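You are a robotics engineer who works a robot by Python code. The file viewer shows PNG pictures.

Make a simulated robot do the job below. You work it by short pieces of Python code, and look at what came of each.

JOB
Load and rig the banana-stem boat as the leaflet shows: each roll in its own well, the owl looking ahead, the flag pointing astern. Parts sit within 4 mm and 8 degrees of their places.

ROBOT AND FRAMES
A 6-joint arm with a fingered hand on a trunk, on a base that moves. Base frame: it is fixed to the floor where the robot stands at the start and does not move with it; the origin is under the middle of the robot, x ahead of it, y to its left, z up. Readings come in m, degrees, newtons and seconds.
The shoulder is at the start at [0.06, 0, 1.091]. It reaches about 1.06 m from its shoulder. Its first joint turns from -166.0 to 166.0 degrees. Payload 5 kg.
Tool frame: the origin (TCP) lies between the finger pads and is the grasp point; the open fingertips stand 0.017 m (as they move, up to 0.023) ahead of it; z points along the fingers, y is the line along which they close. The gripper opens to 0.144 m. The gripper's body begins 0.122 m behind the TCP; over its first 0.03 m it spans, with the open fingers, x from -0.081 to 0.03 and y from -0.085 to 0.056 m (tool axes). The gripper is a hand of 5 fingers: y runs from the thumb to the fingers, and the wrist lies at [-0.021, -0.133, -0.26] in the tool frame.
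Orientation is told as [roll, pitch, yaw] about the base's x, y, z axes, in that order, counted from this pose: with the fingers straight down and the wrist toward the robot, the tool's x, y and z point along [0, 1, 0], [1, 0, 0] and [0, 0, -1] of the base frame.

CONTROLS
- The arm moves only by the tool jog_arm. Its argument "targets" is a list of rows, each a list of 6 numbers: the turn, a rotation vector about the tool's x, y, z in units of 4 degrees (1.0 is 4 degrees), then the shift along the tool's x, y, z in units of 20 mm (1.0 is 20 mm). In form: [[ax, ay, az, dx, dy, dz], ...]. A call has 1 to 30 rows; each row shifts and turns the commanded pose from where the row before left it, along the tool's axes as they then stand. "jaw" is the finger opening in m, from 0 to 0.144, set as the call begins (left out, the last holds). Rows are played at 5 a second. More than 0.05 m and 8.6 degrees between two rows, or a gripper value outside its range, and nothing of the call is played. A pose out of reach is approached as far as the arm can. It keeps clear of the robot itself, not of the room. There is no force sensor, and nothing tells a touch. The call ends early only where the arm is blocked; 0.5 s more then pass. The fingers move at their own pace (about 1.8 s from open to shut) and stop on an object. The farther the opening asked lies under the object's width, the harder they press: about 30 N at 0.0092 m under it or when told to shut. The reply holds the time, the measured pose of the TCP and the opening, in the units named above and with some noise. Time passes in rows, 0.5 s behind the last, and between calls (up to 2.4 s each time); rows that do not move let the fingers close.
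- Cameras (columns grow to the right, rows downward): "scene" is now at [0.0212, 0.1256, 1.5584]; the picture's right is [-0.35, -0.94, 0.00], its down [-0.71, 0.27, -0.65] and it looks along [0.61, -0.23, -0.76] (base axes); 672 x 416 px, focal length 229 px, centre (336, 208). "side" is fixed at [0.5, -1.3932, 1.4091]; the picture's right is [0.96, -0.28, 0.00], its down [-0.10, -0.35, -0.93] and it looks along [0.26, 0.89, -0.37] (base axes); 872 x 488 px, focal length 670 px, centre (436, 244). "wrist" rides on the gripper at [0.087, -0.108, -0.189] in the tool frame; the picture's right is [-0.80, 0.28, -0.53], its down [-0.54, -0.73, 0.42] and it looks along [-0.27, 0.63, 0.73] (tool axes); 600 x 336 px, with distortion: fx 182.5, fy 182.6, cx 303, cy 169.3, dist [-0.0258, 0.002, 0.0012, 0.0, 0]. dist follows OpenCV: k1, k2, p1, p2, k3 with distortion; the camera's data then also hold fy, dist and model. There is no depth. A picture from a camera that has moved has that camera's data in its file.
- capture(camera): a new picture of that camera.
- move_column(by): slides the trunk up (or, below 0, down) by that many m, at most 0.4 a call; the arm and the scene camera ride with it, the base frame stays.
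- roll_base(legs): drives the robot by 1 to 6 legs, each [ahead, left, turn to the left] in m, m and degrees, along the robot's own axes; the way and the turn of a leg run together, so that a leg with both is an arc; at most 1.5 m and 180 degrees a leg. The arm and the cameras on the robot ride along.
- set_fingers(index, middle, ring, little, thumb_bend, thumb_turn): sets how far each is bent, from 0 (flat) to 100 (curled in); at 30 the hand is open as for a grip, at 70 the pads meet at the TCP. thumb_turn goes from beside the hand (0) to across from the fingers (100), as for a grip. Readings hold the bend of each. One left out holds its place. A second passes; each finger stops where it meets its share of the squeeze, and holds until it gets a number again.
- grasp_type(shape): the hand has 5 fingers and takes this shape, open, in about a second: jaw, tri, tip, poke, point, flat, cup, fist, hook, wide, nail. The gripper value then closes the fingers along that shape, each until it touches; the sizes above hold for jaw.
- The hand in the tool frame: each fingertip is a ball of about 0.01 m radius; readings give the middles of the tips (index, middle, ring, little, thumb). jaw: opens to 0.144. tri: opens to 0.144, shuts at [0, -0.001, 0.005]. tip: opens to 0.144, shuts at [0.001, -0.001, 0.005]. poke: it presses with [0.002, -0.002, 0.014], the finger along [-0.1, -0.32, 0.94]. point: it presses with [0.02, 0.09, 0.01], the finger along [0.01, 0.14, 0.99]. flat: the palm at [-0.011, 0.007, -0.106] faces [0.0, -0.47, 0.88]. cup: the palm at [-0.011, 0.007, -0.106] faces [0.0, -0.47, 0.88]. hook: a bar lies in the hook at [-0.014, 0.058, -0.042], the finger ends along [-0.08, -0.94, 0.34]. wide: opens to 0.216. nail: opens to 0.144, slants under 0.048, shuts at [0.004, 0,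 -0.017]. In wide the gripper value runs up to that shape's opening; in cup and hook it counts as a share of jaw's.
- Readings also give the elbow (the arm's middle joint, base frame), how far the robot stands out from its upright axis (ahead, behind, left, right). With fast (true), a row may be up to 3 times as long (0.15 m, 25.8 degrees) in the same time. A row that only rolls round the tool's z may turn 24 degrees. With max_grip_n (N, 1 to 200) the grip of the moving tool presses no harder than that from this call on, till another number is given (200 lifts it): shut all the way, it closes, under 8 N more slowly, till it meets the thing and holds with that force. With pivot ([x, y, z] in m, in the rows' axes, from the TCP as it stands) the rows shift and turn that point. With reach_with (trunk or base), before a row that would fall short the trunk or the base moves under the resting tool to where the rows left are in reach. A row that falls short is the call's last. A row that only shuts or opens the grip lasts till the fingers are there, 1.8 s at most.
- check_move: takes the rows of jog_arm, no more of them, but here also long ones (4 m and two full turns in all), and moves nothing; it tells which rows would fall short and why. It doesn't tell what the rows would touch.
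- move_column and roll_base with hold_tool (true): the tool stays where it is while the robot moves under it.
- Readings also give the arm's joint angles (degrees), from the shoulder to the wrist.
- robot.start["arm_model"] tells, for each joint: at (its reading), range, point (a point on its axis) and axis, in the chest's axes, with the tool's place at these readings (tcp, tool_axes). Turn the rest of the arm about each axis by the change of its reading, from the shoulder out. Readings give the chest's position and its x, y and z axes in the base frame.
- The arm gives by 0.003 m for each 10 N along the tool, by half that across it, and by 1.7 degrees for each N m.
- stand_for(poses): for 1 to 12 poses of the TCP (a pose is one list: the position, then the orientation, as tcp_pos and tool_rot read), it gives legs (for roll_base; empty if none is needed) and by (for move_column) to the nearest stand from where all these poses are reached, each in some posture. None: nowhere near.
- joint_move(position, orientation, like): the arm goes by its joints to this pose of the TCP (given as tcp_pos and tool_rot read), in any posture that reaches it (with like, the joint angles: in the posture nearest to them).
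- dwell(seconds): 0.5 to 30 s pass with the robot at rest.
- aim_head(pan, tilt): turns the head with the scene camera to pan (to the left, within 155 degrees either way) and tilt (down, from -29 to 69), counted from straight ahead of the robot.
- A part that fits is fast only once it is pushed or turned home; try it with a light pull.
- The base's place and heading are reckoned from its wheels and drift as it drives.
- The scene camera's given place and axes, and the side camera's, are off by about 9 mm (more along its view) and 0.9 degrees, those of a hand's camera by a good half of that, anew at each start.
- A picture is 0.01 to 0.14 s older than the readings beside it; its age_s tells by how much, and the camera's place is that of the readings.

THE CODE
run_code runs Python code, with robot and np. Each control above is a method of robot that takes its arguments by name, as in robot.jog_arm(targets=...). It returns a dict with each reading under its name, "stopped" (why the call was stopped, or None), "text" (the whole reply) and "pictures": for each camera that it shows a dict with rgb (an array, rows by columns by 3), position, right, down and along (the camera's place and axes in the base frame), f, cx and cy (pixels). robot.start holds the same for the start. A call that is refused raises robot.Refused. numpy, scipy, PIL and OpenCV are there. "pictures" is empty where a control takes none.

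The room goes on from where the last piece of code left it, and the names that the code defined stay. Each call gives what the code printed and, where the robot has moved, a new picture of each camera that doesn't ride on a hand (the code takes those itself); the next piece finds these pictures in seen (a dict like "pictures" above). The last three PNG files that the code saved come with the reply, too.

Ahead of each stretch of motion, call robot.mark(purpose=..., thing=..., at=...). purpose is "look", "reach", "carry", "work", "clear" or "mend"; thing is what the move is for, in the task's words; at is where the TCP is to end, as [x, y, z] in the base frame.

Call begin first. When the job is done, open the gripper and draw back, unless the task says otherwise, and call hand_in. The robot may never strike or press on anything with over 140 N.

Request:
begin()

```text
The code runs in /workdir/runs/start0.
t: 0.0
tcp_pos: [0.4981, -0.205, 1.0099]
tool_rot: [0.0, -0.1, 0.0]
grip_width: 0.1437
shape: jaw
bend: [30.0, 30.0, 30.0, 30.0, 30.0, 97.0]
fingertips: [[0.0093, 0.0815, 0.005], [-0.0157, 0.0816, 0.0064], [-0.0388, 0.0828, 0.0008], [-0.061, 0.0797, -0.0264], [-0.0003, -0.083, 0.0033]]
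joint angles: [36.6, -5.2, 0.0, 126.1, 29.0, 40.0, -75.0]
elbow: [0.0629, -0.0031, 1.4488]
trunk travel left (down, up): [-0.5, 0.09]
robot x, y, heading: [0.001, 0.0001, 0.1]
stands out: [0.606, 0.319, 0.319, 0.319]
chest position: [0.0009, 0.0008, 1.0913]
chest axes: [[1.0, 0.0, -0.0004], [0.0, 1.0, 0.0001], [0.0004, -0.0001, 1.0]]
head pan, tilt: [-20.5, 49.4]
at 0 s; pictures: scene, side
```

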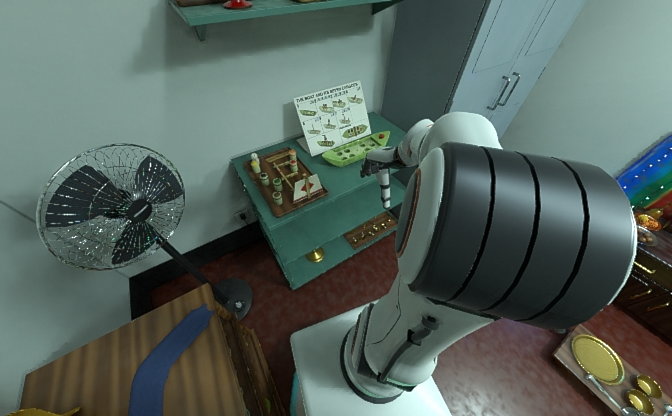

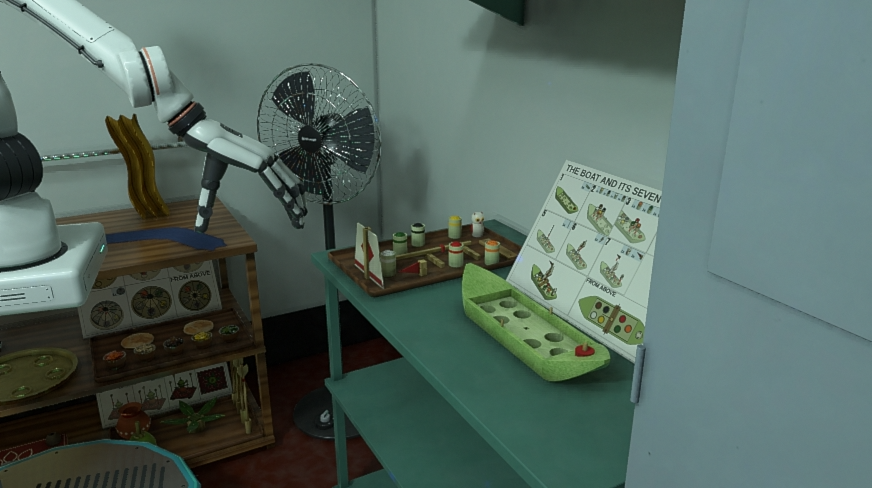

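```python
import numpy as np, cv2
from PIL import Image
print(robot.start.keys())
print(robot.start['arm_model'])
def save(a,name,box=None,s=1,interp=Image.LANCZOS):
    im=Image.fromarray(a)
    if box: im=im.crop(box)
    im=im.resize((int(im.width*s),int(im.height*s)),interp)
    im.save(name)
P=robot.start['pictures']
for k,v in P.items(): print(k,{a:b for a,b in v.items() if a!='rgb'})
save(P['side']['rgb'],'a.png',(490,140,690,400),5)
save(P['scene']['rgb'],'b.png',(220,60,420,240),6)
w=robot.capture(camera='wrist')
print(w['text'])
v=w['pictures']['wrist'];print({a:b for a,b in v.items() if a!='rgb'})
save(v['rgb'],'c.png',None,2)
```

```text
dict_keys(['stopped', 'text', 't', 'tcp_pos', 'tool_rot', 'grip_width', 'shape', 'bend', 'fingertips', 'joint angles', 'elbow', 'trunk travel left (down, up)', 'robot x, y, heading', 'stands out', 'chest position', 'chest axes', 'head pan, tilt', 'pictures', 'arm_model'])
{'at': [36.58, -5.22, 0.0, 126.07, 28.98, 40.01, -74.98], 'range': [[-164.0, 164.0], [-84.0, 118.0], [0.0, 0.0], [2.0, 147.0], [-164.0, 164.0], [-164.0, 164.0], [-172.0, 172.0]], 'point': [[0.0596, 0.0001, -0.1714], [0.0595, 0.0001, 0.0003], [0.0517, 0.0059, 0.1059], [0.0648, -0.0039, 0.3561], [0.1715, -0.083, 0.3224], [0.3638, -0.2258, 0.1795], [0.406, -0.2258, 0.1236]], 'axis': [[0.0004, -0.0001, -1.0], [0.5959, 0.8031, 0.0002], [0.0, 0.0, 0.0], [0.5959, 0.8031, 0.0002], [0.6897, -0.5116, -0.5124], [0.969, 0.2242, 0.1041], [0.6021, -0.0003, -0.7985]], 'slides': [False, False, False, False, False, False, False], 'tcp': [0.4973, -0.2045, -0.0807], 'tool_axes': [[0.0002, 1.0, -0.0002], [1.0, -0.0002, 0.0003], [0.0003, -0.0002, -1.0]]}
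scene {'position': array([0.0212, 0.1256, 1.5584]), 'right': array([-3.497e-01, -9.368e-01,  1.000e-04]), 'down': array([-0.7116,  0.2656, -0.6504]), 'along': array([ 0.6093, -0.2275, -0.7596]), 'f': 229.3, 'cx': 336.0, 'cy': 208.0, 'age_s': 0.026}
wrist {'position': array([ 0.3897, -0.1176,  1.1978]), 'right': array([ 0.2851, -0.796 ,  0.5339]), 'down': array([-0.7255, -0.5433, -0.4225]), 'along': array([ 0.6263, -0.2669, -0.7324]), 'f': 182.5, 'cx': 303.0, 'cy': 169.3, 'fy': 182.6, 'dist': array([-0.0258,  0.002 ,  0.0012,  0.    ,  0.    ]), 'model': 'radial', 'age_s': 0.041}
side {'position': array([ 0.5   , -1.3932,  1.4091]), 'right': array([ 0.9589, -0.2838,  0.    ]), 'down': array([-0.1036, -0.3502, -0.9309]), 'along': array([ 0.2642,  0.8927, -0.3652]), 'f': 670.4, 'cx': 436.0, 'cy': 244.0, 'age_s': 0.033}
taken
{'position': array([ 0.3897, -0.1176,  1.1978]), 'right': array([ 0.2851, -0.796 ,  0.5339]), 'down': array([-0.7255, -0.5433, -0.4225]), 'along': array([ 0.6263, -0.2669, -0.7324]), 'f': 182.5, 'cx': 303.0, 'cy': 169.3, 'fy': 182.6, 'dist': array([-0.0258,  0.002 ,  0.0012,  0.    ,  0.    ]), 'model': 'radial', 'age_s': 0.041}
at 0 s; pictures: a.png, b.png, c.png
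```

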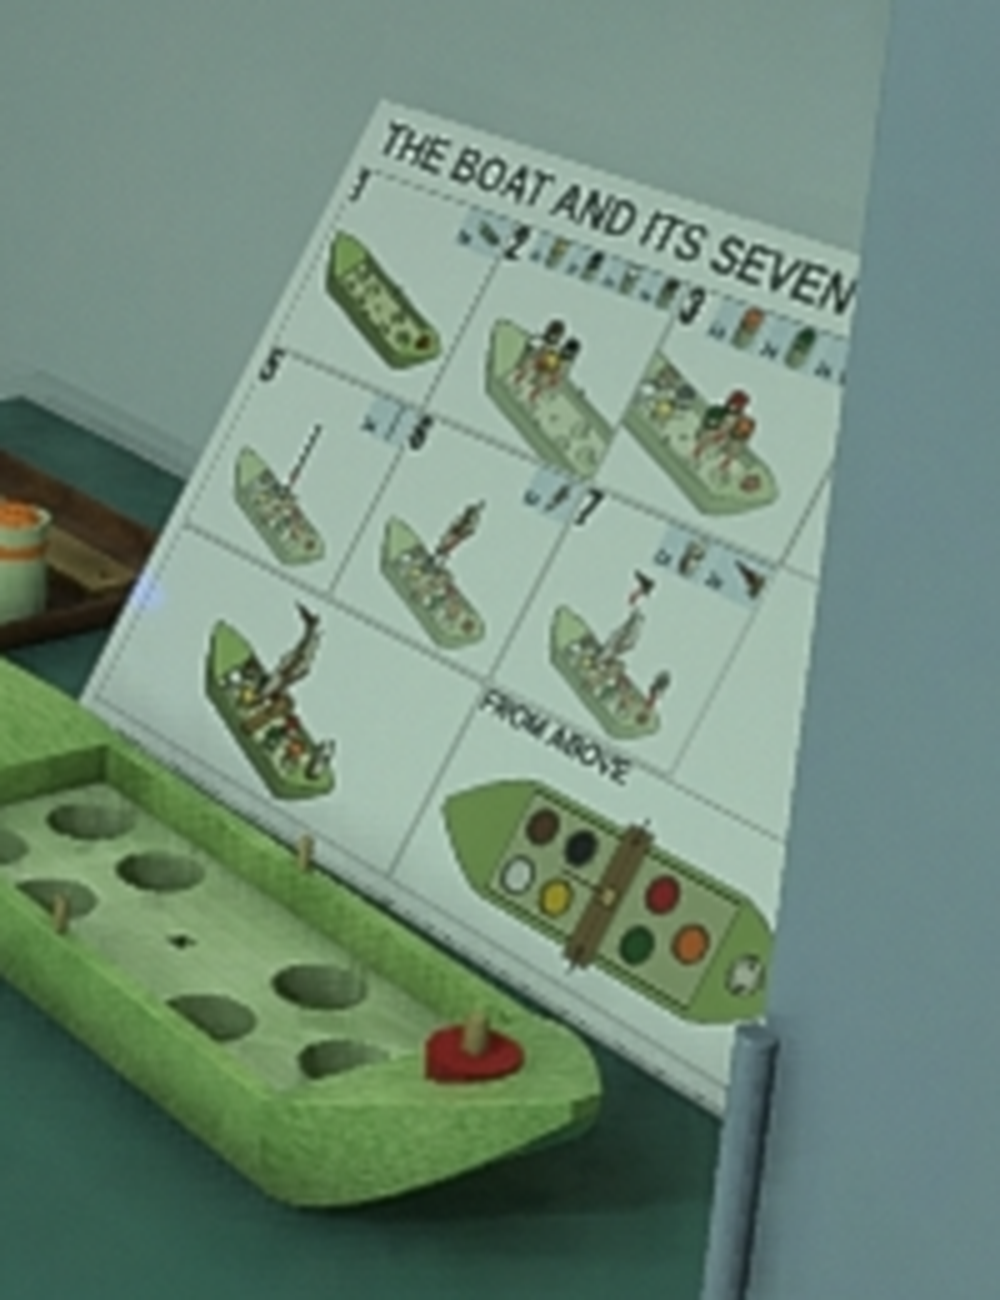

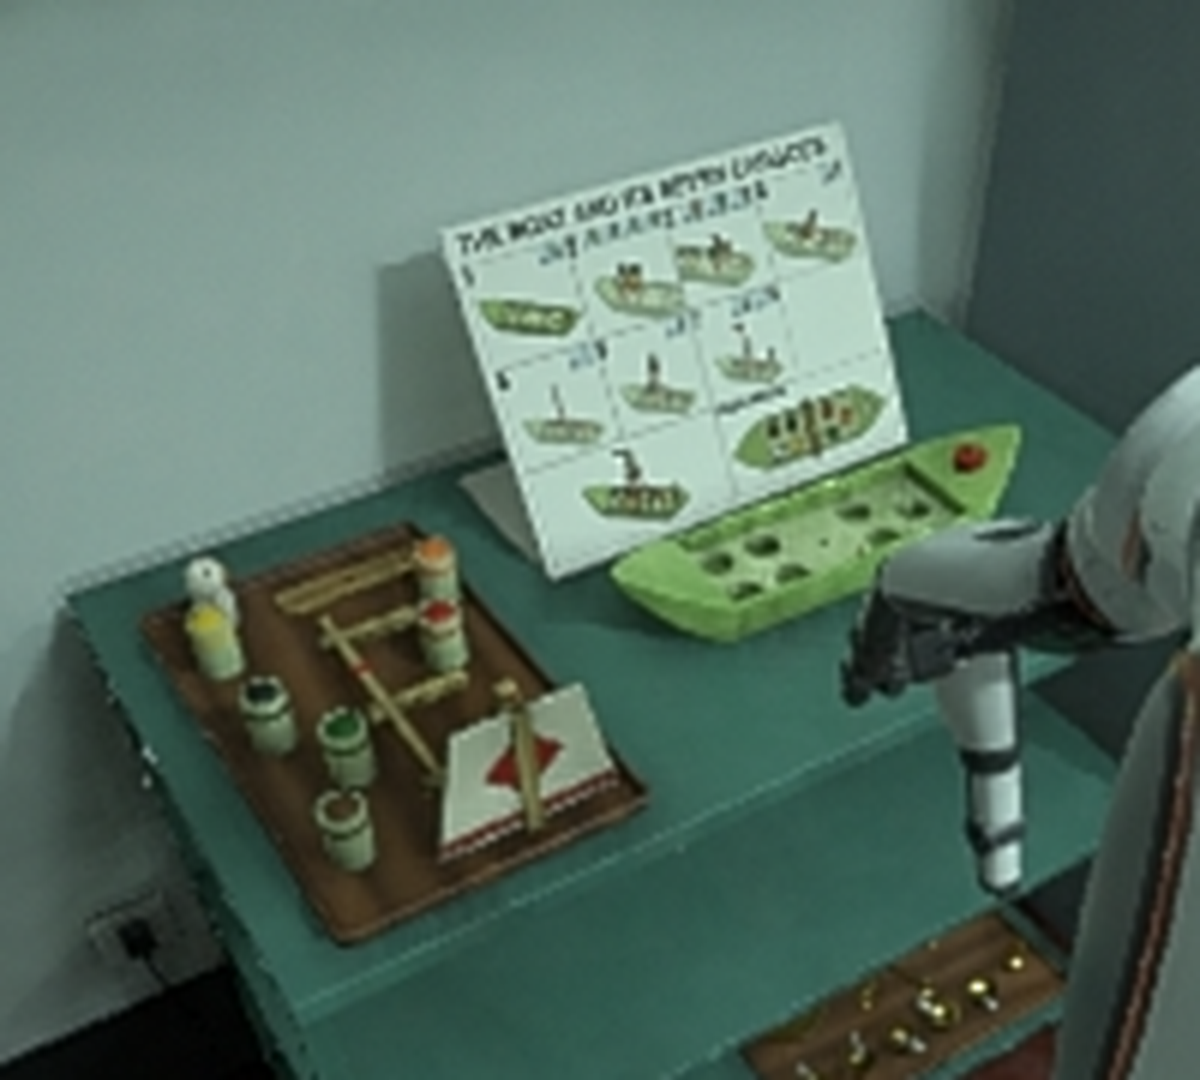

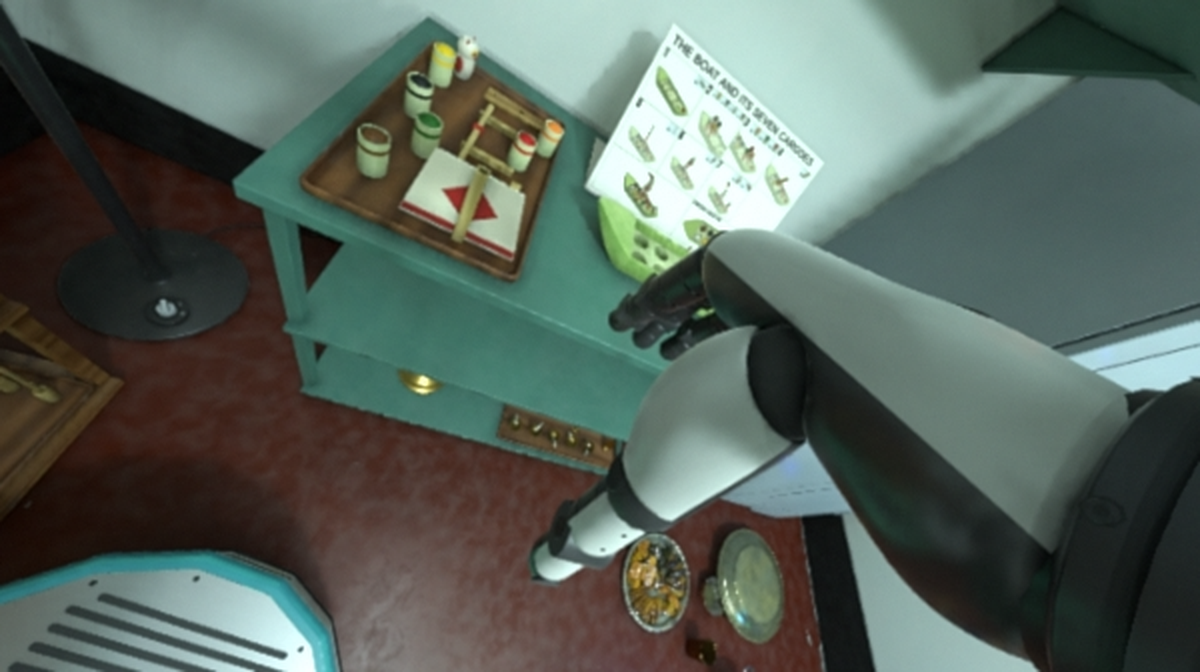

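```python
def cap(cam,n=1):
    L=[robot.capture(camera=cam)['pictures'][cam] for i in range(n)]
    p=dict(L[-1]); p['rgb']=np.mean([l['rgb'].astype(float) for l in L],0).round().astype(np.uint8)
    for k in ['position','right','down','along']: p[k]=np.mean([l[k] for l in L],0)
    return p
S0=cap('side',8); C0=cap('scene',8); W0=cap('wrist',8)
save(S0['rgb'],'a.png',(315,195,535,315),7,Image.BICUBIC)
save(S0['rgb'],'b.png',(450,250,630,395),8,Image.BICUBIC)
save(S0['rgb'],'c.png',(520,155,670,305),9,Image.BICUBIC)
```

```text
at 0 s; pictures: a.png, b.png, c.png
```

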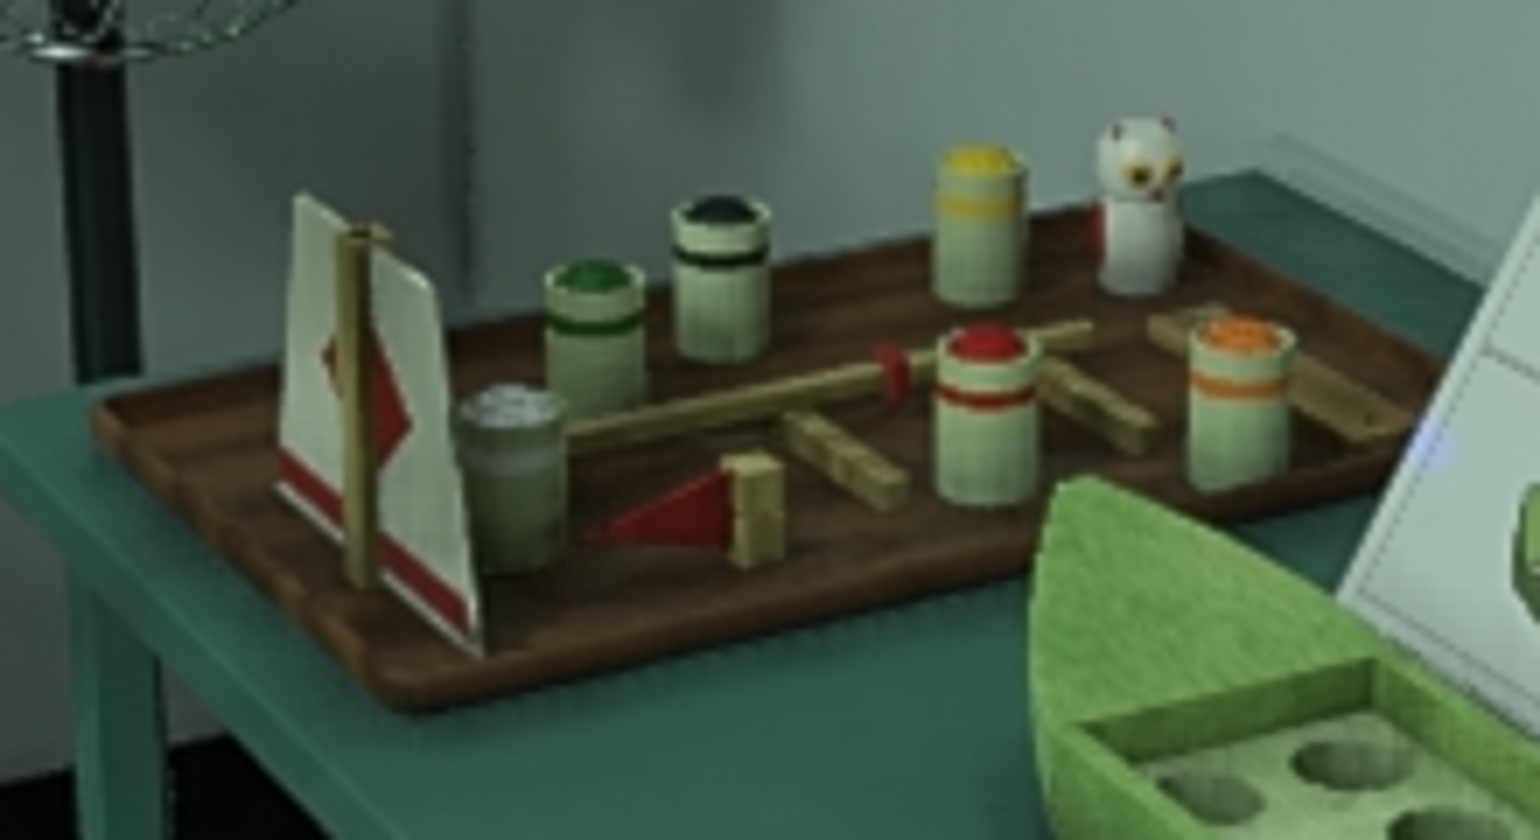

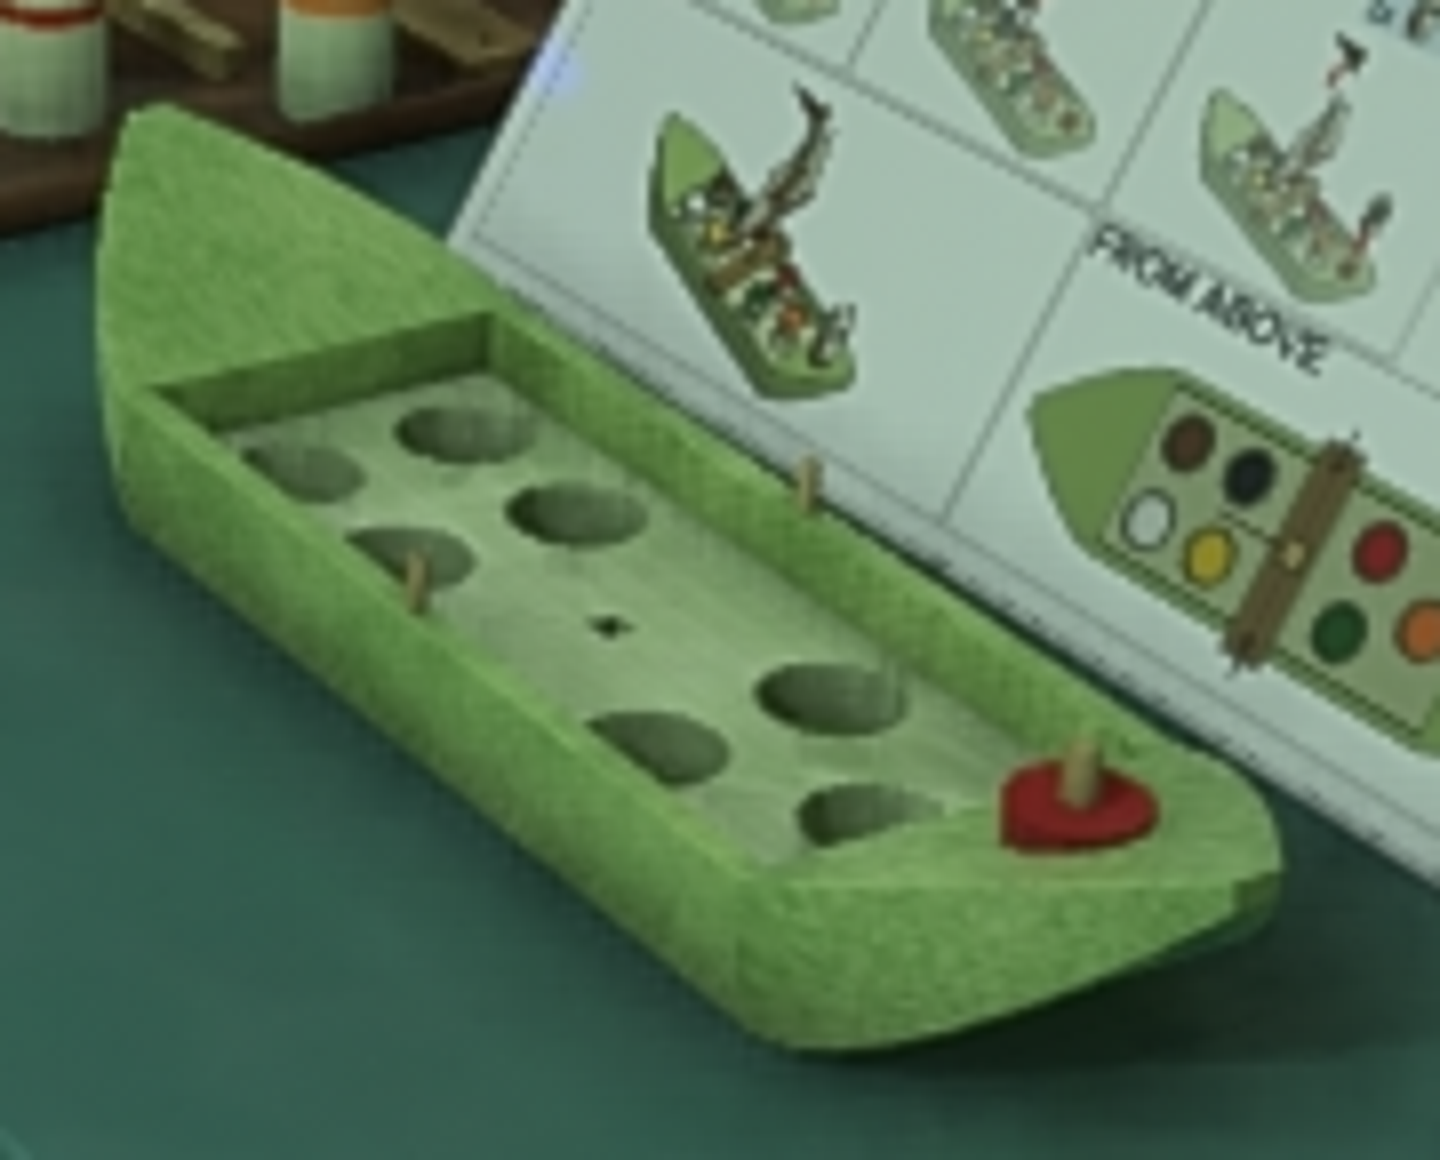

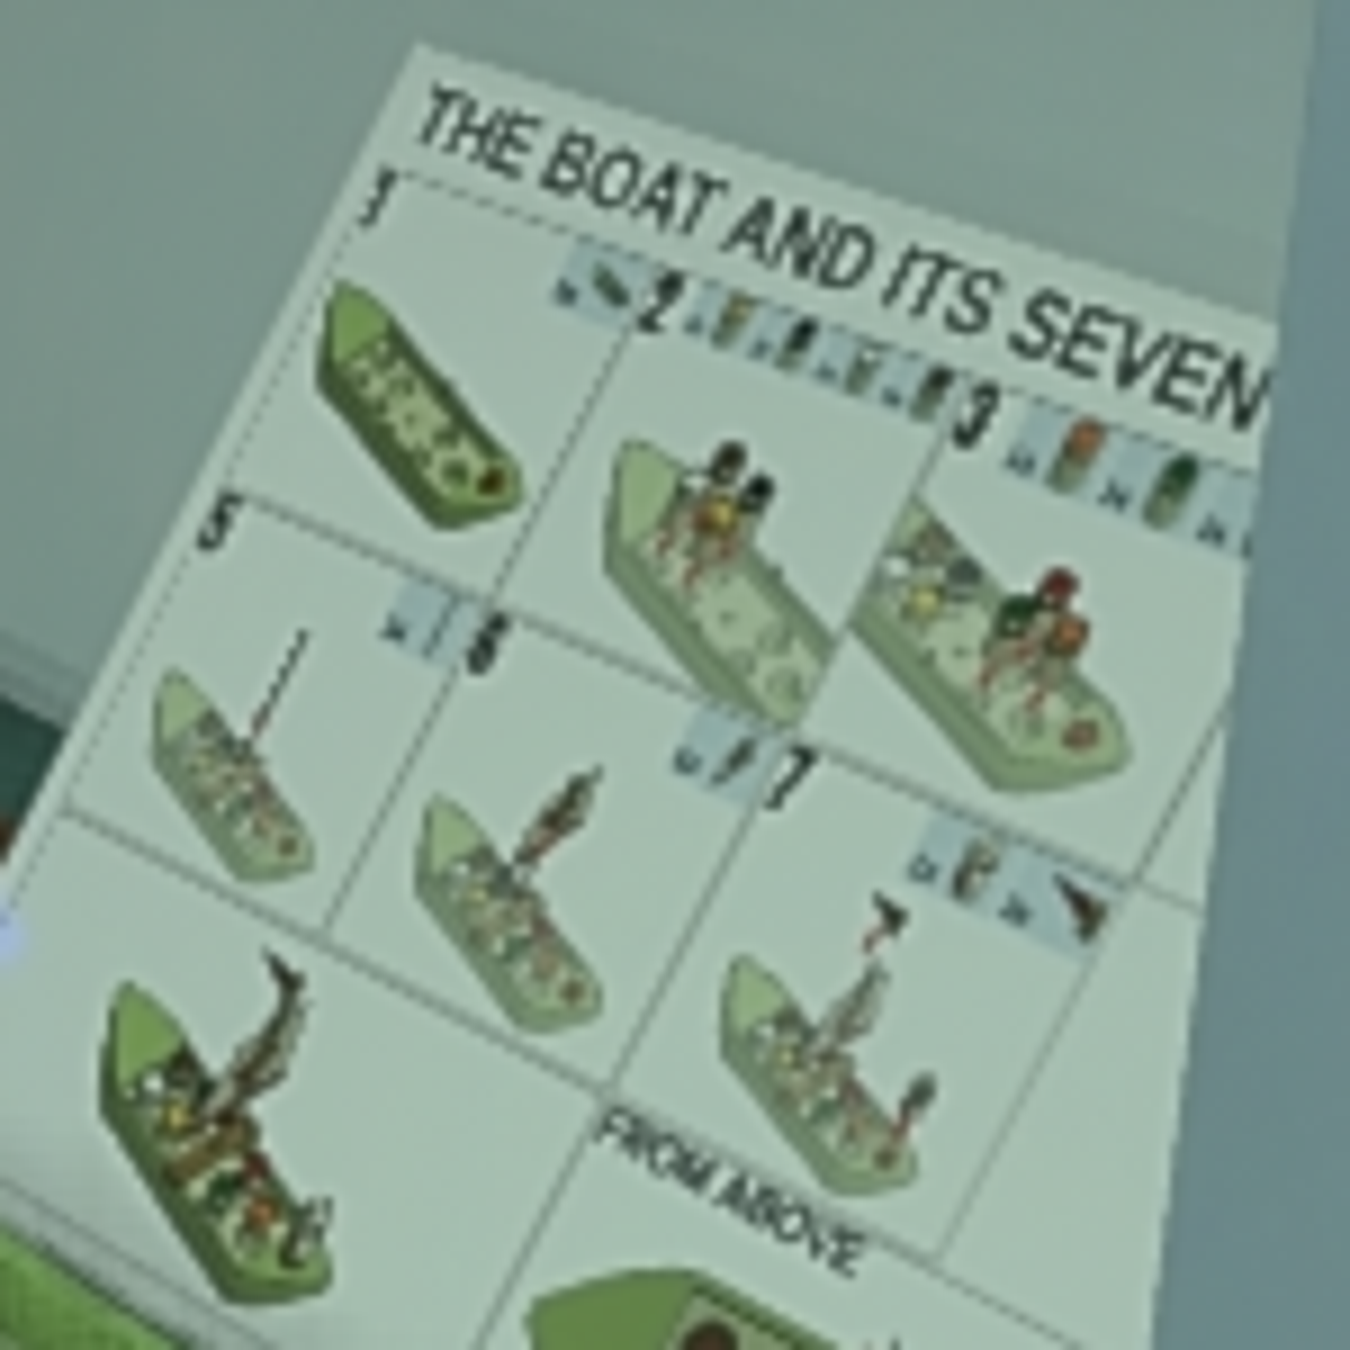

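```python
from PIL import ImageDraw
from scipy.spatial.transform import Rotation as Rot
from scipy.optimize import least_squares
def zoom(p,name,box,s,step=10,pts=None,gain=1.0,gamma=1.0,lines=None):
    a=p['rgb'] if isinstance(p,dict) else p
    a=(np.clip(a/255.*gain,0,1)**gamma*255).astype(np.uint8)
    im=Image.fromarray(a).crop(box); im=im.resize((int(im.width*s),int(im.height*s)),Image.BICUBIC)
    d=ImageDraw.Draw(im)
    X=lambda u:(u-box[0]+0.5)*s; Y=lambda v:(v-box[1]+0.5)*s
    if step:
        for u in range((box[0]//step+1)*step,box[2],step):
            d.line([(X(u),0),(X(u),8)],fill=(255,255,0)); d.text((X(u)-8,10),str(u),fill=(255,255,0))
            for v in range((box[1]//step+1)*step,box[3],step): d.ellipse([X(u)-1,Y(v)-1,X(u)+1,Y(v)+1],fill=(0,255,255))
        for v in range((box[1]//step+1)*step,box[3],step):
            d.line([(0,Y(v)),(8,Y(v))],fill=(255,255,0)); d.text((10,Y(v)-5),str(v),fill=(255,255,0))
    if pts is not None:
        for q in pts: d.ellipse([X(q[0])-2,Y(q[1])-2,X(q[0])+2,Y(q[1])+2],fill=(255,0,255))
    if lines is not None:
        for L in lines: d.line([(X(q[0]),Y(q[1])) for q in L],fill=(255,0,255),width=1)
    im.save(name); return im
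def Rcam(p):
    R=np.array([p['right'],p['down'],p['along']]).T
    U,_,Vt=np.linalg.svd(R); return U@Vt
def proj(p,X):
    X=np.atleast_2d(X); c=(X-p['position'])@Rcam(p); x=c[:,0]/c[:,2]; y=c[:,1]/c[:,2]
    if 'dist' in p:
        k1,k2,p1,p2,k3=p['dist']; r2=x*x+y*y; g=1+k1*r2+k2*r2*r2
        x,y=x*g+2*p1*x*y+p2*(r2+2*x*x), y*g+p1*(r2+2*y*y)+2*p2*x*y
    return np.stack([p['f']*x+p['cx'],p.get('fy',p['f'])*y+p['cy']],1)
def ray(p,uv):
    xd=(uv[0]-p['cx'])/p['f']; yd=(uv[1]-p['cy'])/p.get('fy',p['f']); x,y=xd,yd
    if 'dist' in p:
        k1,k2,p1,p2,k3=p['dist']
        for i in range(30):
            r2=x*x+y*y; g=1+k1*r2+k2*r2*r2
            x,y=(xd-2*p1*x*y-p2*(r2+2*x*x))/g,(yd-p1*(r2+2*y*y)-2*p2*x*y)/g
    d=Rcam(p)@np.array([x,y,1]); return d/np.linalg.norm(d)
def onz(p,uv,z):
    d=ray(p,uv); return p['position']+d*(z-p['position'][2])/d[2]
def tri(obs):
    A=np.zeros((3,3));b=np.zeros(3)
    for p,uv in obs:
        d=ray(p,uv);M=np.eye(3)-np.outer(d,d);A+=M;b+=M@p['position']
    X=np.linalg.solve(A,b)
    return X,[ (proj(p,X)[0]-uv).round(1) for p,uv in obs]
np.set_printoptions(precision=4,suppress=True,linewidth=160)
zoom(C0,'a.png',(225,125,345,225),12,gain=1.3)
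zoom(W0,'b.png',(140,5,320,150),8)
zoom(C0,'c.png',(285,75,405,175),12)
```

```text
at 0 s; pictures: a.png, b.png, c.png
```

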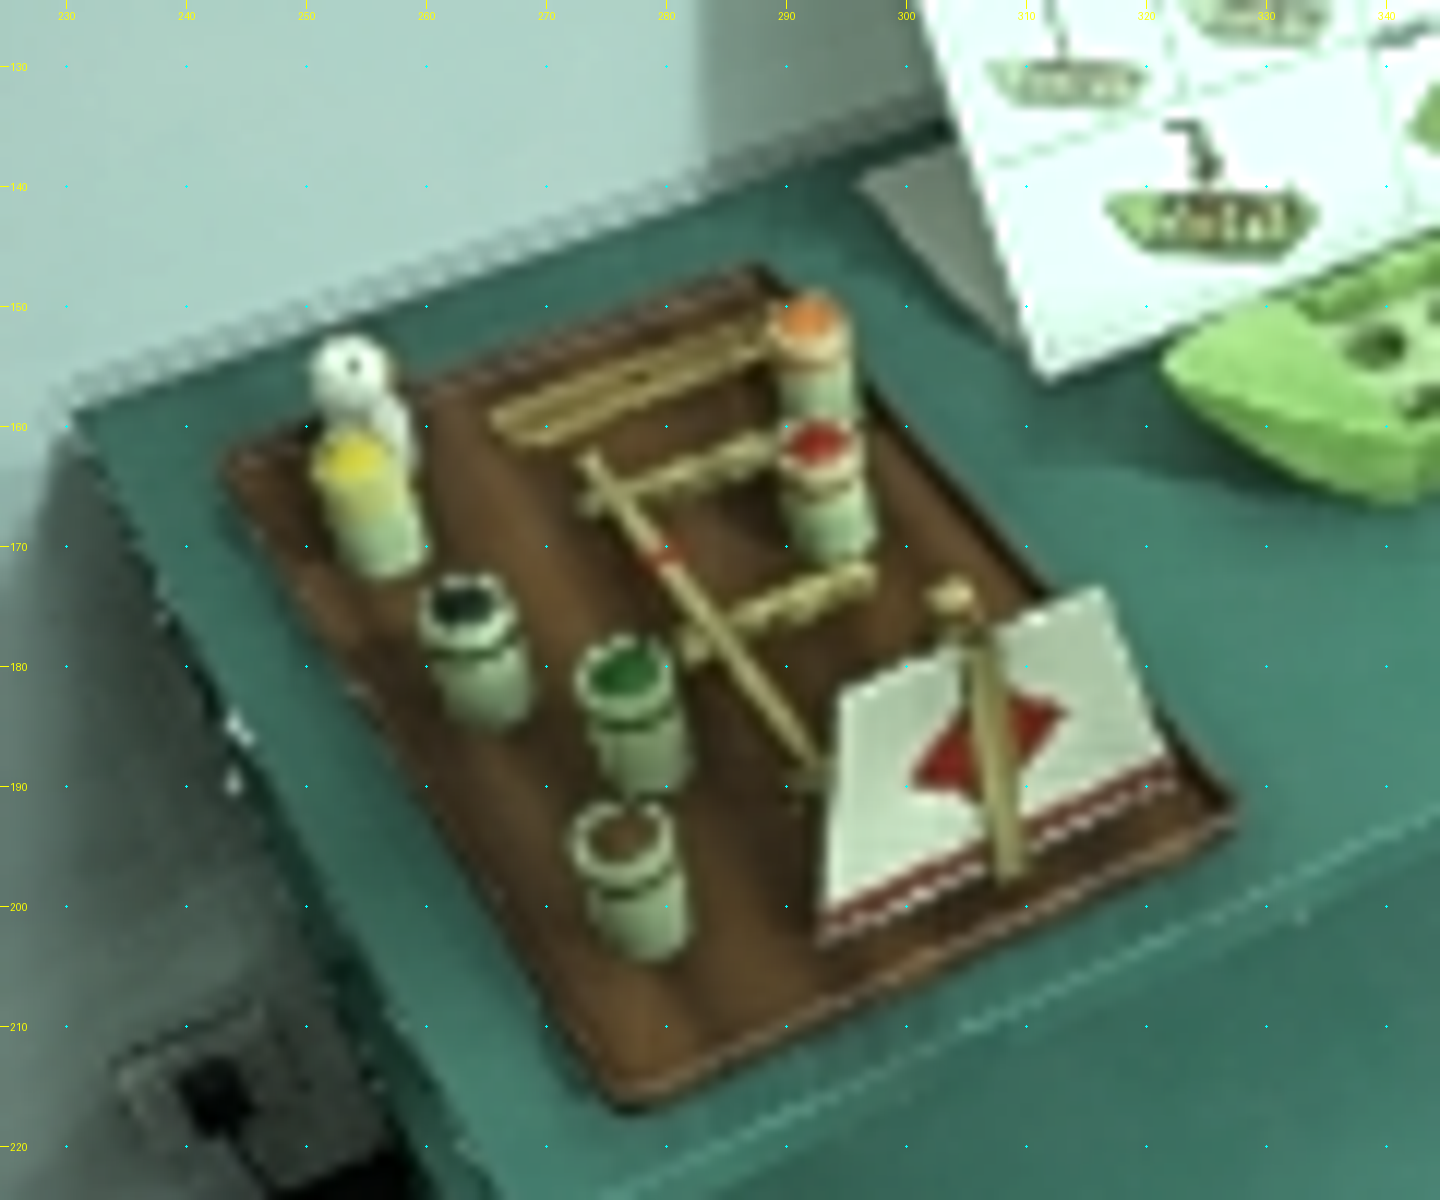

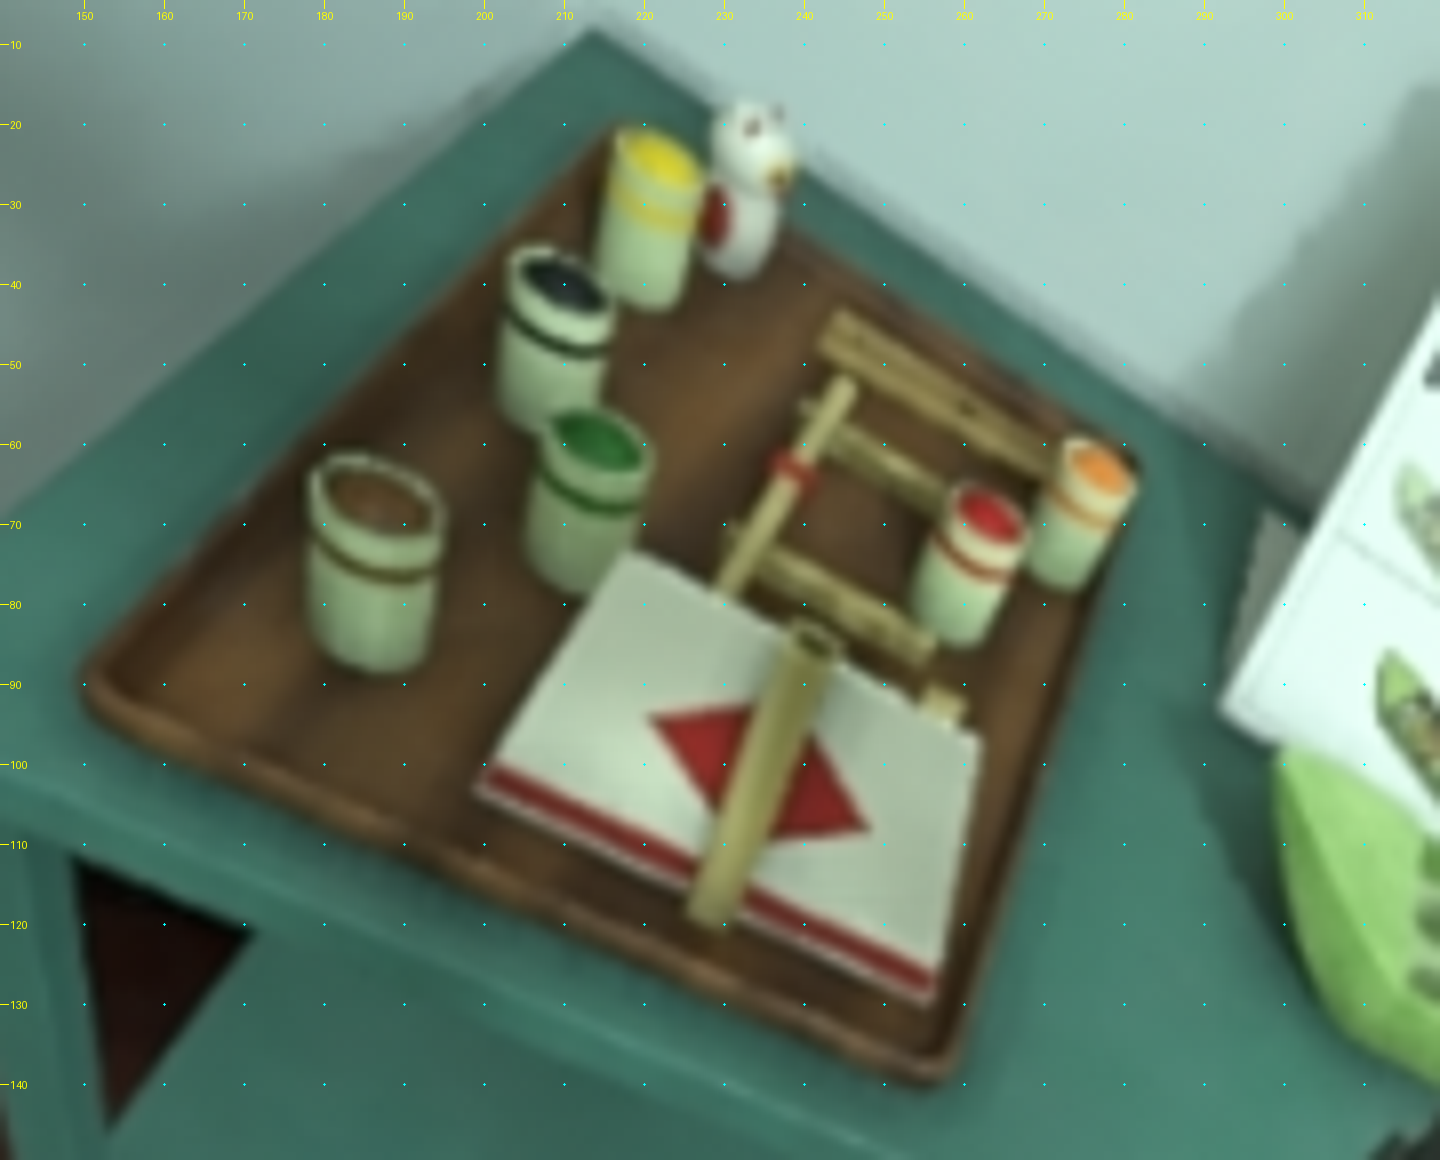

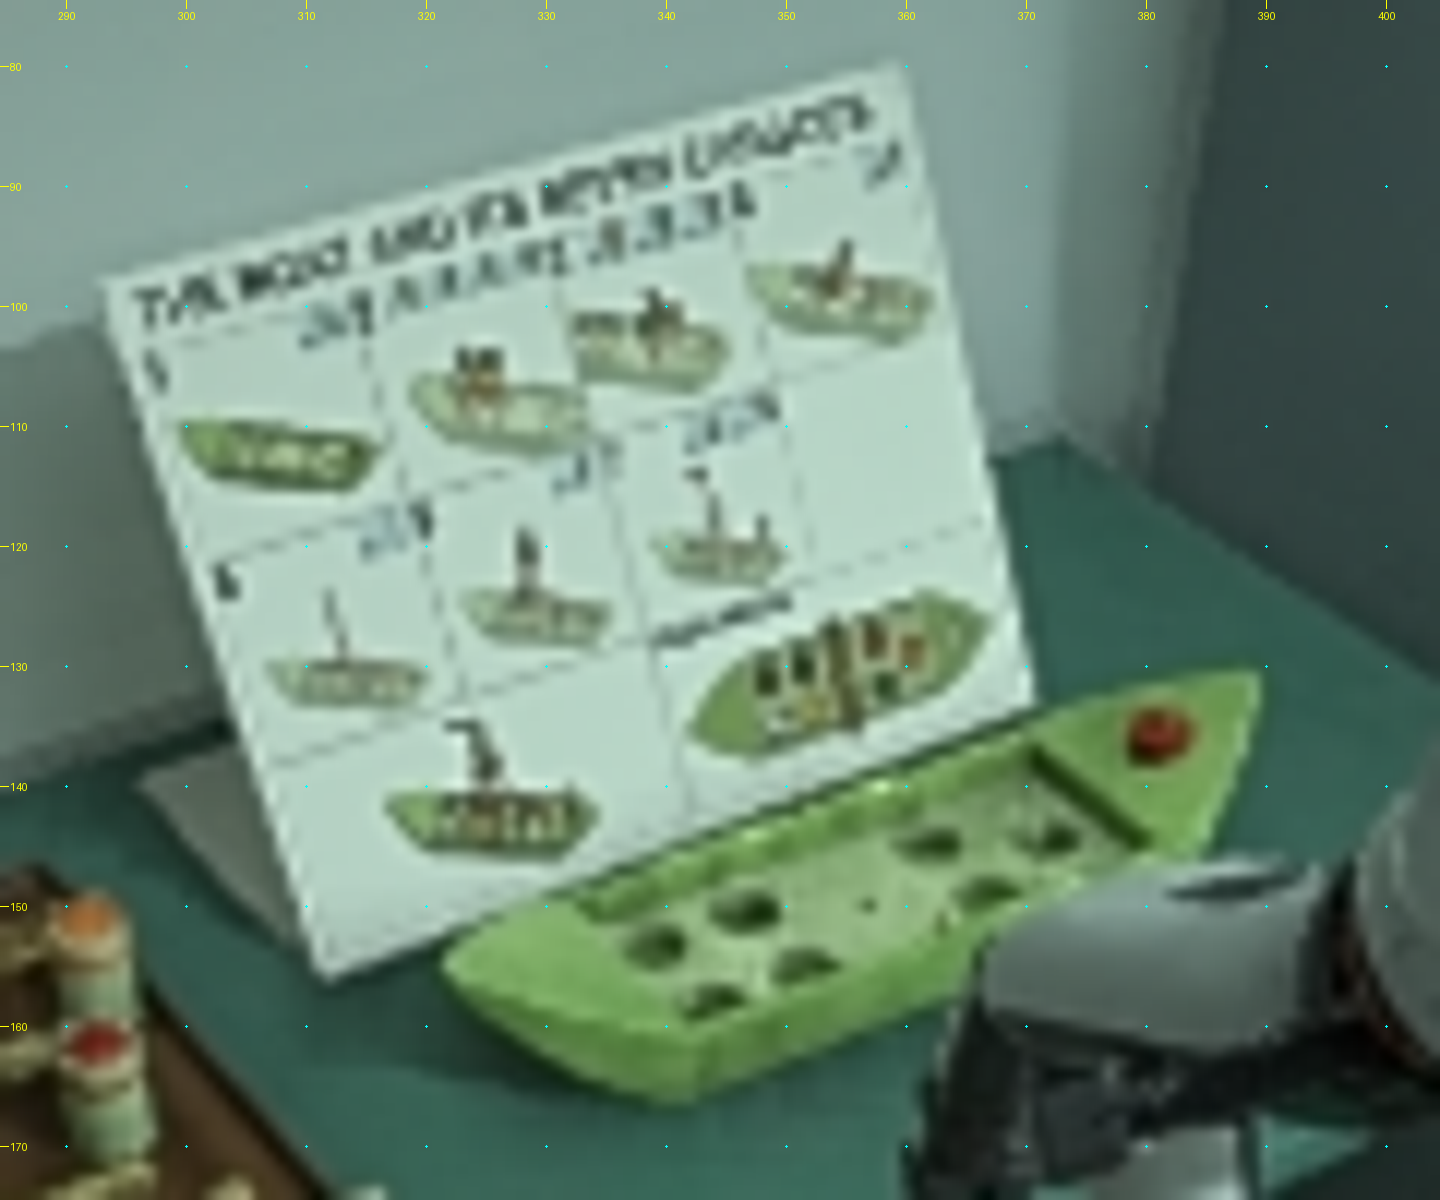

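```python
def sa(x,y): return (315+x/7-0.5,195+y/7-0.5)
def sb(x,y): return (450+x/8-0.5,250+y/8-0.5)
def sc(x,y): return (520+x/9-0.5,155+y/9-0.5)
OBS={
'yellow':dict(S=sa(979,160),C=(253.8,162.7),W=(221.8,24.3)),
'black':dict(S=sa(721,210),C=(263.1,175),W=(209.8,39.8)),
'green':dict(S=sa(596,276),C=(276.5,180.6),W=(213.8,59.5)),
'brown':dict(C=(276.3,194.3),W=(186.6,66.2)),
'red':dict(S=sa(988,342),C=(292.6,161.3),W=(263.2,68.7)),
'orange':dict(S=sa(1242,336),C=(291.6,151),W=(276.8,63)),
'collar':dict(S=sa(891,372),C=(279.7,171),W=(238.6,63.6)),
'mast_far':dict(S=sa(1090,328),C=(273.3,162.5),W=(245.4,51.8)),
'sail_top':dict(S=sa(358,234),C=(306,177.5),W=(241.3,84.6)),
'sail_tl':dict(S=sa(300,195),C=(294.7,182),W=(218,73.3)),
'sail_tr':dict(S=sa(433,285),C=(316.3,173.3),W=(262,96.8)),
'sail_bl':dict(S=sa(274,488),C=(292.7,203.3),W=(198.8,103.5)),
'sail_br':dict(S=sa(483,660),C=(323,189.7),W=(256,130.3)),
'flag_top':dict(S=sa(752,462),C=(303.7,174),W=(257.3,92.5)),
'table_fl':dict(S=sa(1257,172),C=(230.5,159),W=(213.7,8.3)),
'leaf_tl':dict(S=sc(417,43),C=(292.8,97.8),W=(337,12)),
'leaf_bl':dict(C=(311.7,156.5),W=(291.8,93)),
'w_brown':dict(S=sb(467,435),C=(339.2,153.3)),
'w_black':dict(S=sb(577,515),C=(346.8,150.4)),
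'w_red':dict(S=sb(830,698),C=(362,144.8)),
'masthole':dict(S=sb(610,627),C=(356.8,149.9)),
'disc':dict(S=sb(1078,800),C=(381.2,135.6)),
'stern':dict(S=sb(155,108),C=(321.5,155)),
'bow':dict(S=sb(1260,878),C=(389.3,130.7)),
'thwart_mid':dict(C=(277.6,155.8),W=(260.5,55.6)),
'owl_head':dict(S=sa(1140,160),C=(253.7,155.5),W=(233.6,22.7)),
}
cams=dict(S=S0,C=C0,W=W0)
for k,o in OBS.items():
    X,e=tri([(cams[c],uv) for c,uv in o.items()]); print(k,X,list(o),e)
```

```text
yellow [1.0199 0.1911 0.8332] ['S', 'C', 'W'] [array([ 0.3, -1. ]), array([-0.1,  0.9]), array([0.9, 0.1])]
black [0.9115 0.1617 0.8336] ['S', 'C', 'W'] [array([ 0.2, -0.7]), array([-0.1,  0.7]), array([0.9, 0. ])]
green [0.852  0.1096 0.8326] ['S', 'C', 'W'] [array([ 0.1, -0.5]), array([-0.1,  0.7]), array([ 1. , -0.2])]
brown [0.7618 0.1261 0.8378] ['C', 'W'] [array([0.1, 0.3]), array([ 0.3, -0.5])]
red [0.9634 0.0064 0.8345] ['S', 'C', 'W'] [array([ 0.4, -0.7]), array([-0. ,  0.6]), array([ 0.5, -0. ])]
orange [ 1.0494 -0.009   0.8336] ['S', 'C', 'W'] [array([ 0.5, -1. ]), array([0.1, 0.8]), array([ 0.5, -0.1])]
collar [0.9529 0.0799 0.7989] ['S', 'C', 'W'] [array([ 0.8, -1.5]), array([0.1, 1. ]), array([0.6, 0.1])]
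mast_far [1.0329 0.0984 0.7992] ['S', 'C', 'W'] [array([ 0.5, -1.2]), array([-0.1,  0.9]), array([0.8, 0.2])]
sail_top [ 0.7482 -0.0109  0.9021] ['S', 'C', 'W'] [array([ 0.7, -1. ]), array([0.2, 0.6]), array([0.1, 0.1])]
sail_tl [0.7389 0.0402 0.8986] ['S', 'C', 'W'] [array([ 0.7, -0.9]), array([0.3, 1. ]), array([ 0.5, -0.7])]
sail_tr [ 0.7614 -0.0607  0.9003] ['S', 'C', 'W'] [array([ 0.5, -0.5]), array([0.2, 0.5]), array([ 0.1, -0.3])]
sail_bl [0.7302 0.0664 0.7849] ['S', 'C', 'W'] [array([ 0.9, -0.8]), array([0.6, 0.9]), array([-0. , -0.8])]
sail_br [ 0.7675 -0.0881  0.7843] ['S', 'C', 'W'] [array([ 0.3, -0.4]), array([0.2, 0.6]), array([ 0.3, -0.5])]
flag_top [ 0.8726 -0.0256  0.8144] ['S', 'C', 'W'] [array([ 0.6, -0.8]), array([0.3, 0.7]), array([ 0.2, -0.5])]
table_fl [1.1804 0.3126 0.7724] ['S', 'C', 'W'] [array([ 0.2, -1.1]), array([-0.1,  1. ]), array([1. , 0.2])]
leaf_tl [ 1.1902 -0.0804  1.042 ] ['S', 'C', 'W'] [array([ 0.4, -0.7]), array([0.2, 0.5]), array([ 0. , -0.4])]
leaf_bl [ 1.0372 -0.1107  0.7833] ['C', 'W'] [array([-0. ,  0.3]), array([ 0.4, -0.2])]
w_brown [ 0.9911 -0.2562  0.7978] ['S', 'C'] [array([ 0.8, -1.1]), array([0.2, 0.5])]
w_black [ 1.0005 -0.305   0.7981] ['S', 'C'] [array([ 0.8, -1.2]), array([0.2, 0.5])]
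w_red [ 1.0201 -0.4065  0.798 ] ['S', 'C'] [array([ 0.9, -1.2]), array([0.2, 0.5])]
masthole [ 0.9859 -0.3592  0.7975] ['S', 'C'] [array([ 1. , -1.3]), array([0.2, 0.5])]
disc [ 1.0182 -0.5215  0.8346] ['S', 'C'] [array([ 0.5, -0.7]), array([0.1, 0.2])]
stern [ 0.9456 -0.142   0.8474] ['S', 'C'] [array([ 0.7, -1. ]), array([0.2, 0.5])]
bow [ 1.0284 -0.5771  0.8471] ['S', 'C'] [array([ 0.8, -1.1]), array([0.1, 0.4])]
thwart_mid [1.0982 0.0647 0.7892] ['C', 'W'] [array([-0. ,  0.6]), array([ 0.7, -0.5])]
owl_head [1.0821 0.184  0.8304] ['S', 'C', 'W'] [array([ 0.5, -1.3]), array([-0. ,  1.1]), array([0.9, 0.1])]
at 0 s; pictures: none, as the robot has not moved
```

```python
zoom(C0,'a.png',(150,0,600,330),3,step=20,gain=1.3)
zoom(S0,'b.png',(280,0,872,488),2.5,step=20,gain=1.3)
print('table FL',onz(W0,(116.5,91),0.775),onz(S0,(312,255),0.775))
print('table edge',onz(W0,(250,148),0.775),onz(S0,(540,487),0.775),onz(C0,(333,200.5),0.775))
print('table back right',onz(C0,(373,110.5),0.775))
AM=robot.start['arm_model']
def FK(q):
    # returns tool pose in the chest frame, and joint points
    T=np.eye(4); pts=[]
    for i in range(7):
        ax=np.array(AM['axis'][i]); p=np.array(AM['point'][i])
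        pts.append((T@np.r_[p,1])[:3])
        if np.linalg.norm(ax)<0.5: continue
        R=Rot.from_rotvec(ax/np.linalg.norm(ax)*np.radians(q[i]-AM['at'][i])).as_matrix()
        M=np.eye(4);M[:3,:3]=R;M[:3,3]=p-R@p; T=T@M
    E=np.eye(4);E[:3,:3]=np.array(AM['tool_axes']).T;E[:3,3]=AM['tcp']
    return T@E,np.array(pts)
R0=np.array([[0,1,0],[1,0,0],[0,0,-1.]]).T
def rpy2R(r): return Rot.from_euler('xyz',r,degrees=True).as_matrix()@R0
def R2rpy(R): return Rot.from_matrix(R@R0.T).as_euler('xyz',degrees=True)
IDX=[0,1,3,4,5,6]
lo=np.array([AM['range'][i][0] for i in IDX]);hi=np.array([AM['range'][i][1] for i in IDX])
def IK(p,R,q0,chest):
    # chest: (pos, yaw)
    Rc=Rot.from_euler('z',chest[1],degrees=True).as_matrix()
    pl=Rc.T@(np.array(p)-chest[0]);Rl=Rc.T@R
    def f(x):
        q=np.zeros(7);q[IDX]=x;T,_=FK(q)
        return np.r_[(T[:3,3]-pl)*1000,Rot.from_matrix(Rl.T@T[:3,:3]).as_rotvec()*300]
    s=least_squares(f,np.clip(np.array(q0)[IDX],lo+.01,hi-.01),bounds=(lo,hi))
    q=np.zeros(7);q[IDX]=s.x
    return q,np.linalg.norm(s.fun),FK(q)[1]@Rc.T+chest[0]
print(FK(AM['at']))
```

```text
table FL [0.6369 0.1931 0.775 ] [0.6419 0.1724 0.775 ]
table edge [ 0.7065 -0.1032  0.775 ] [ 0.8388 -0.7419  0.775 ] [ 0.6973 -0.112   0.775 ]
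table back right [ 1.4087 -0.6718  0.775 ]
(array([[ 0.0002,  1.    ,  0.0003,  0.4973],
       [ 1.    , -0.0002, -0.0002, -0.2045],
       [-0.0002,  0.0003, -1.    , -0.0807],
       [ 0.    ,  0.    ,  0.    ,  1.    ]]), array([[ 0.0596,  0.0001, -0.1714],
       [ 0.0595,  0.0001,  0.0003],
       [ 0.0517,  0.0059,  0.1059],
       [ 0.0648, -0.0039,  0.3561],
       [ 0.1715, -0.083 ,  0.3224],
       [ 0.3638, -0.2258,  0.1795],
       [ 0.406 , -0.2258,  0.1236]]))
at 0 s; pictures: a.png, b.png
```

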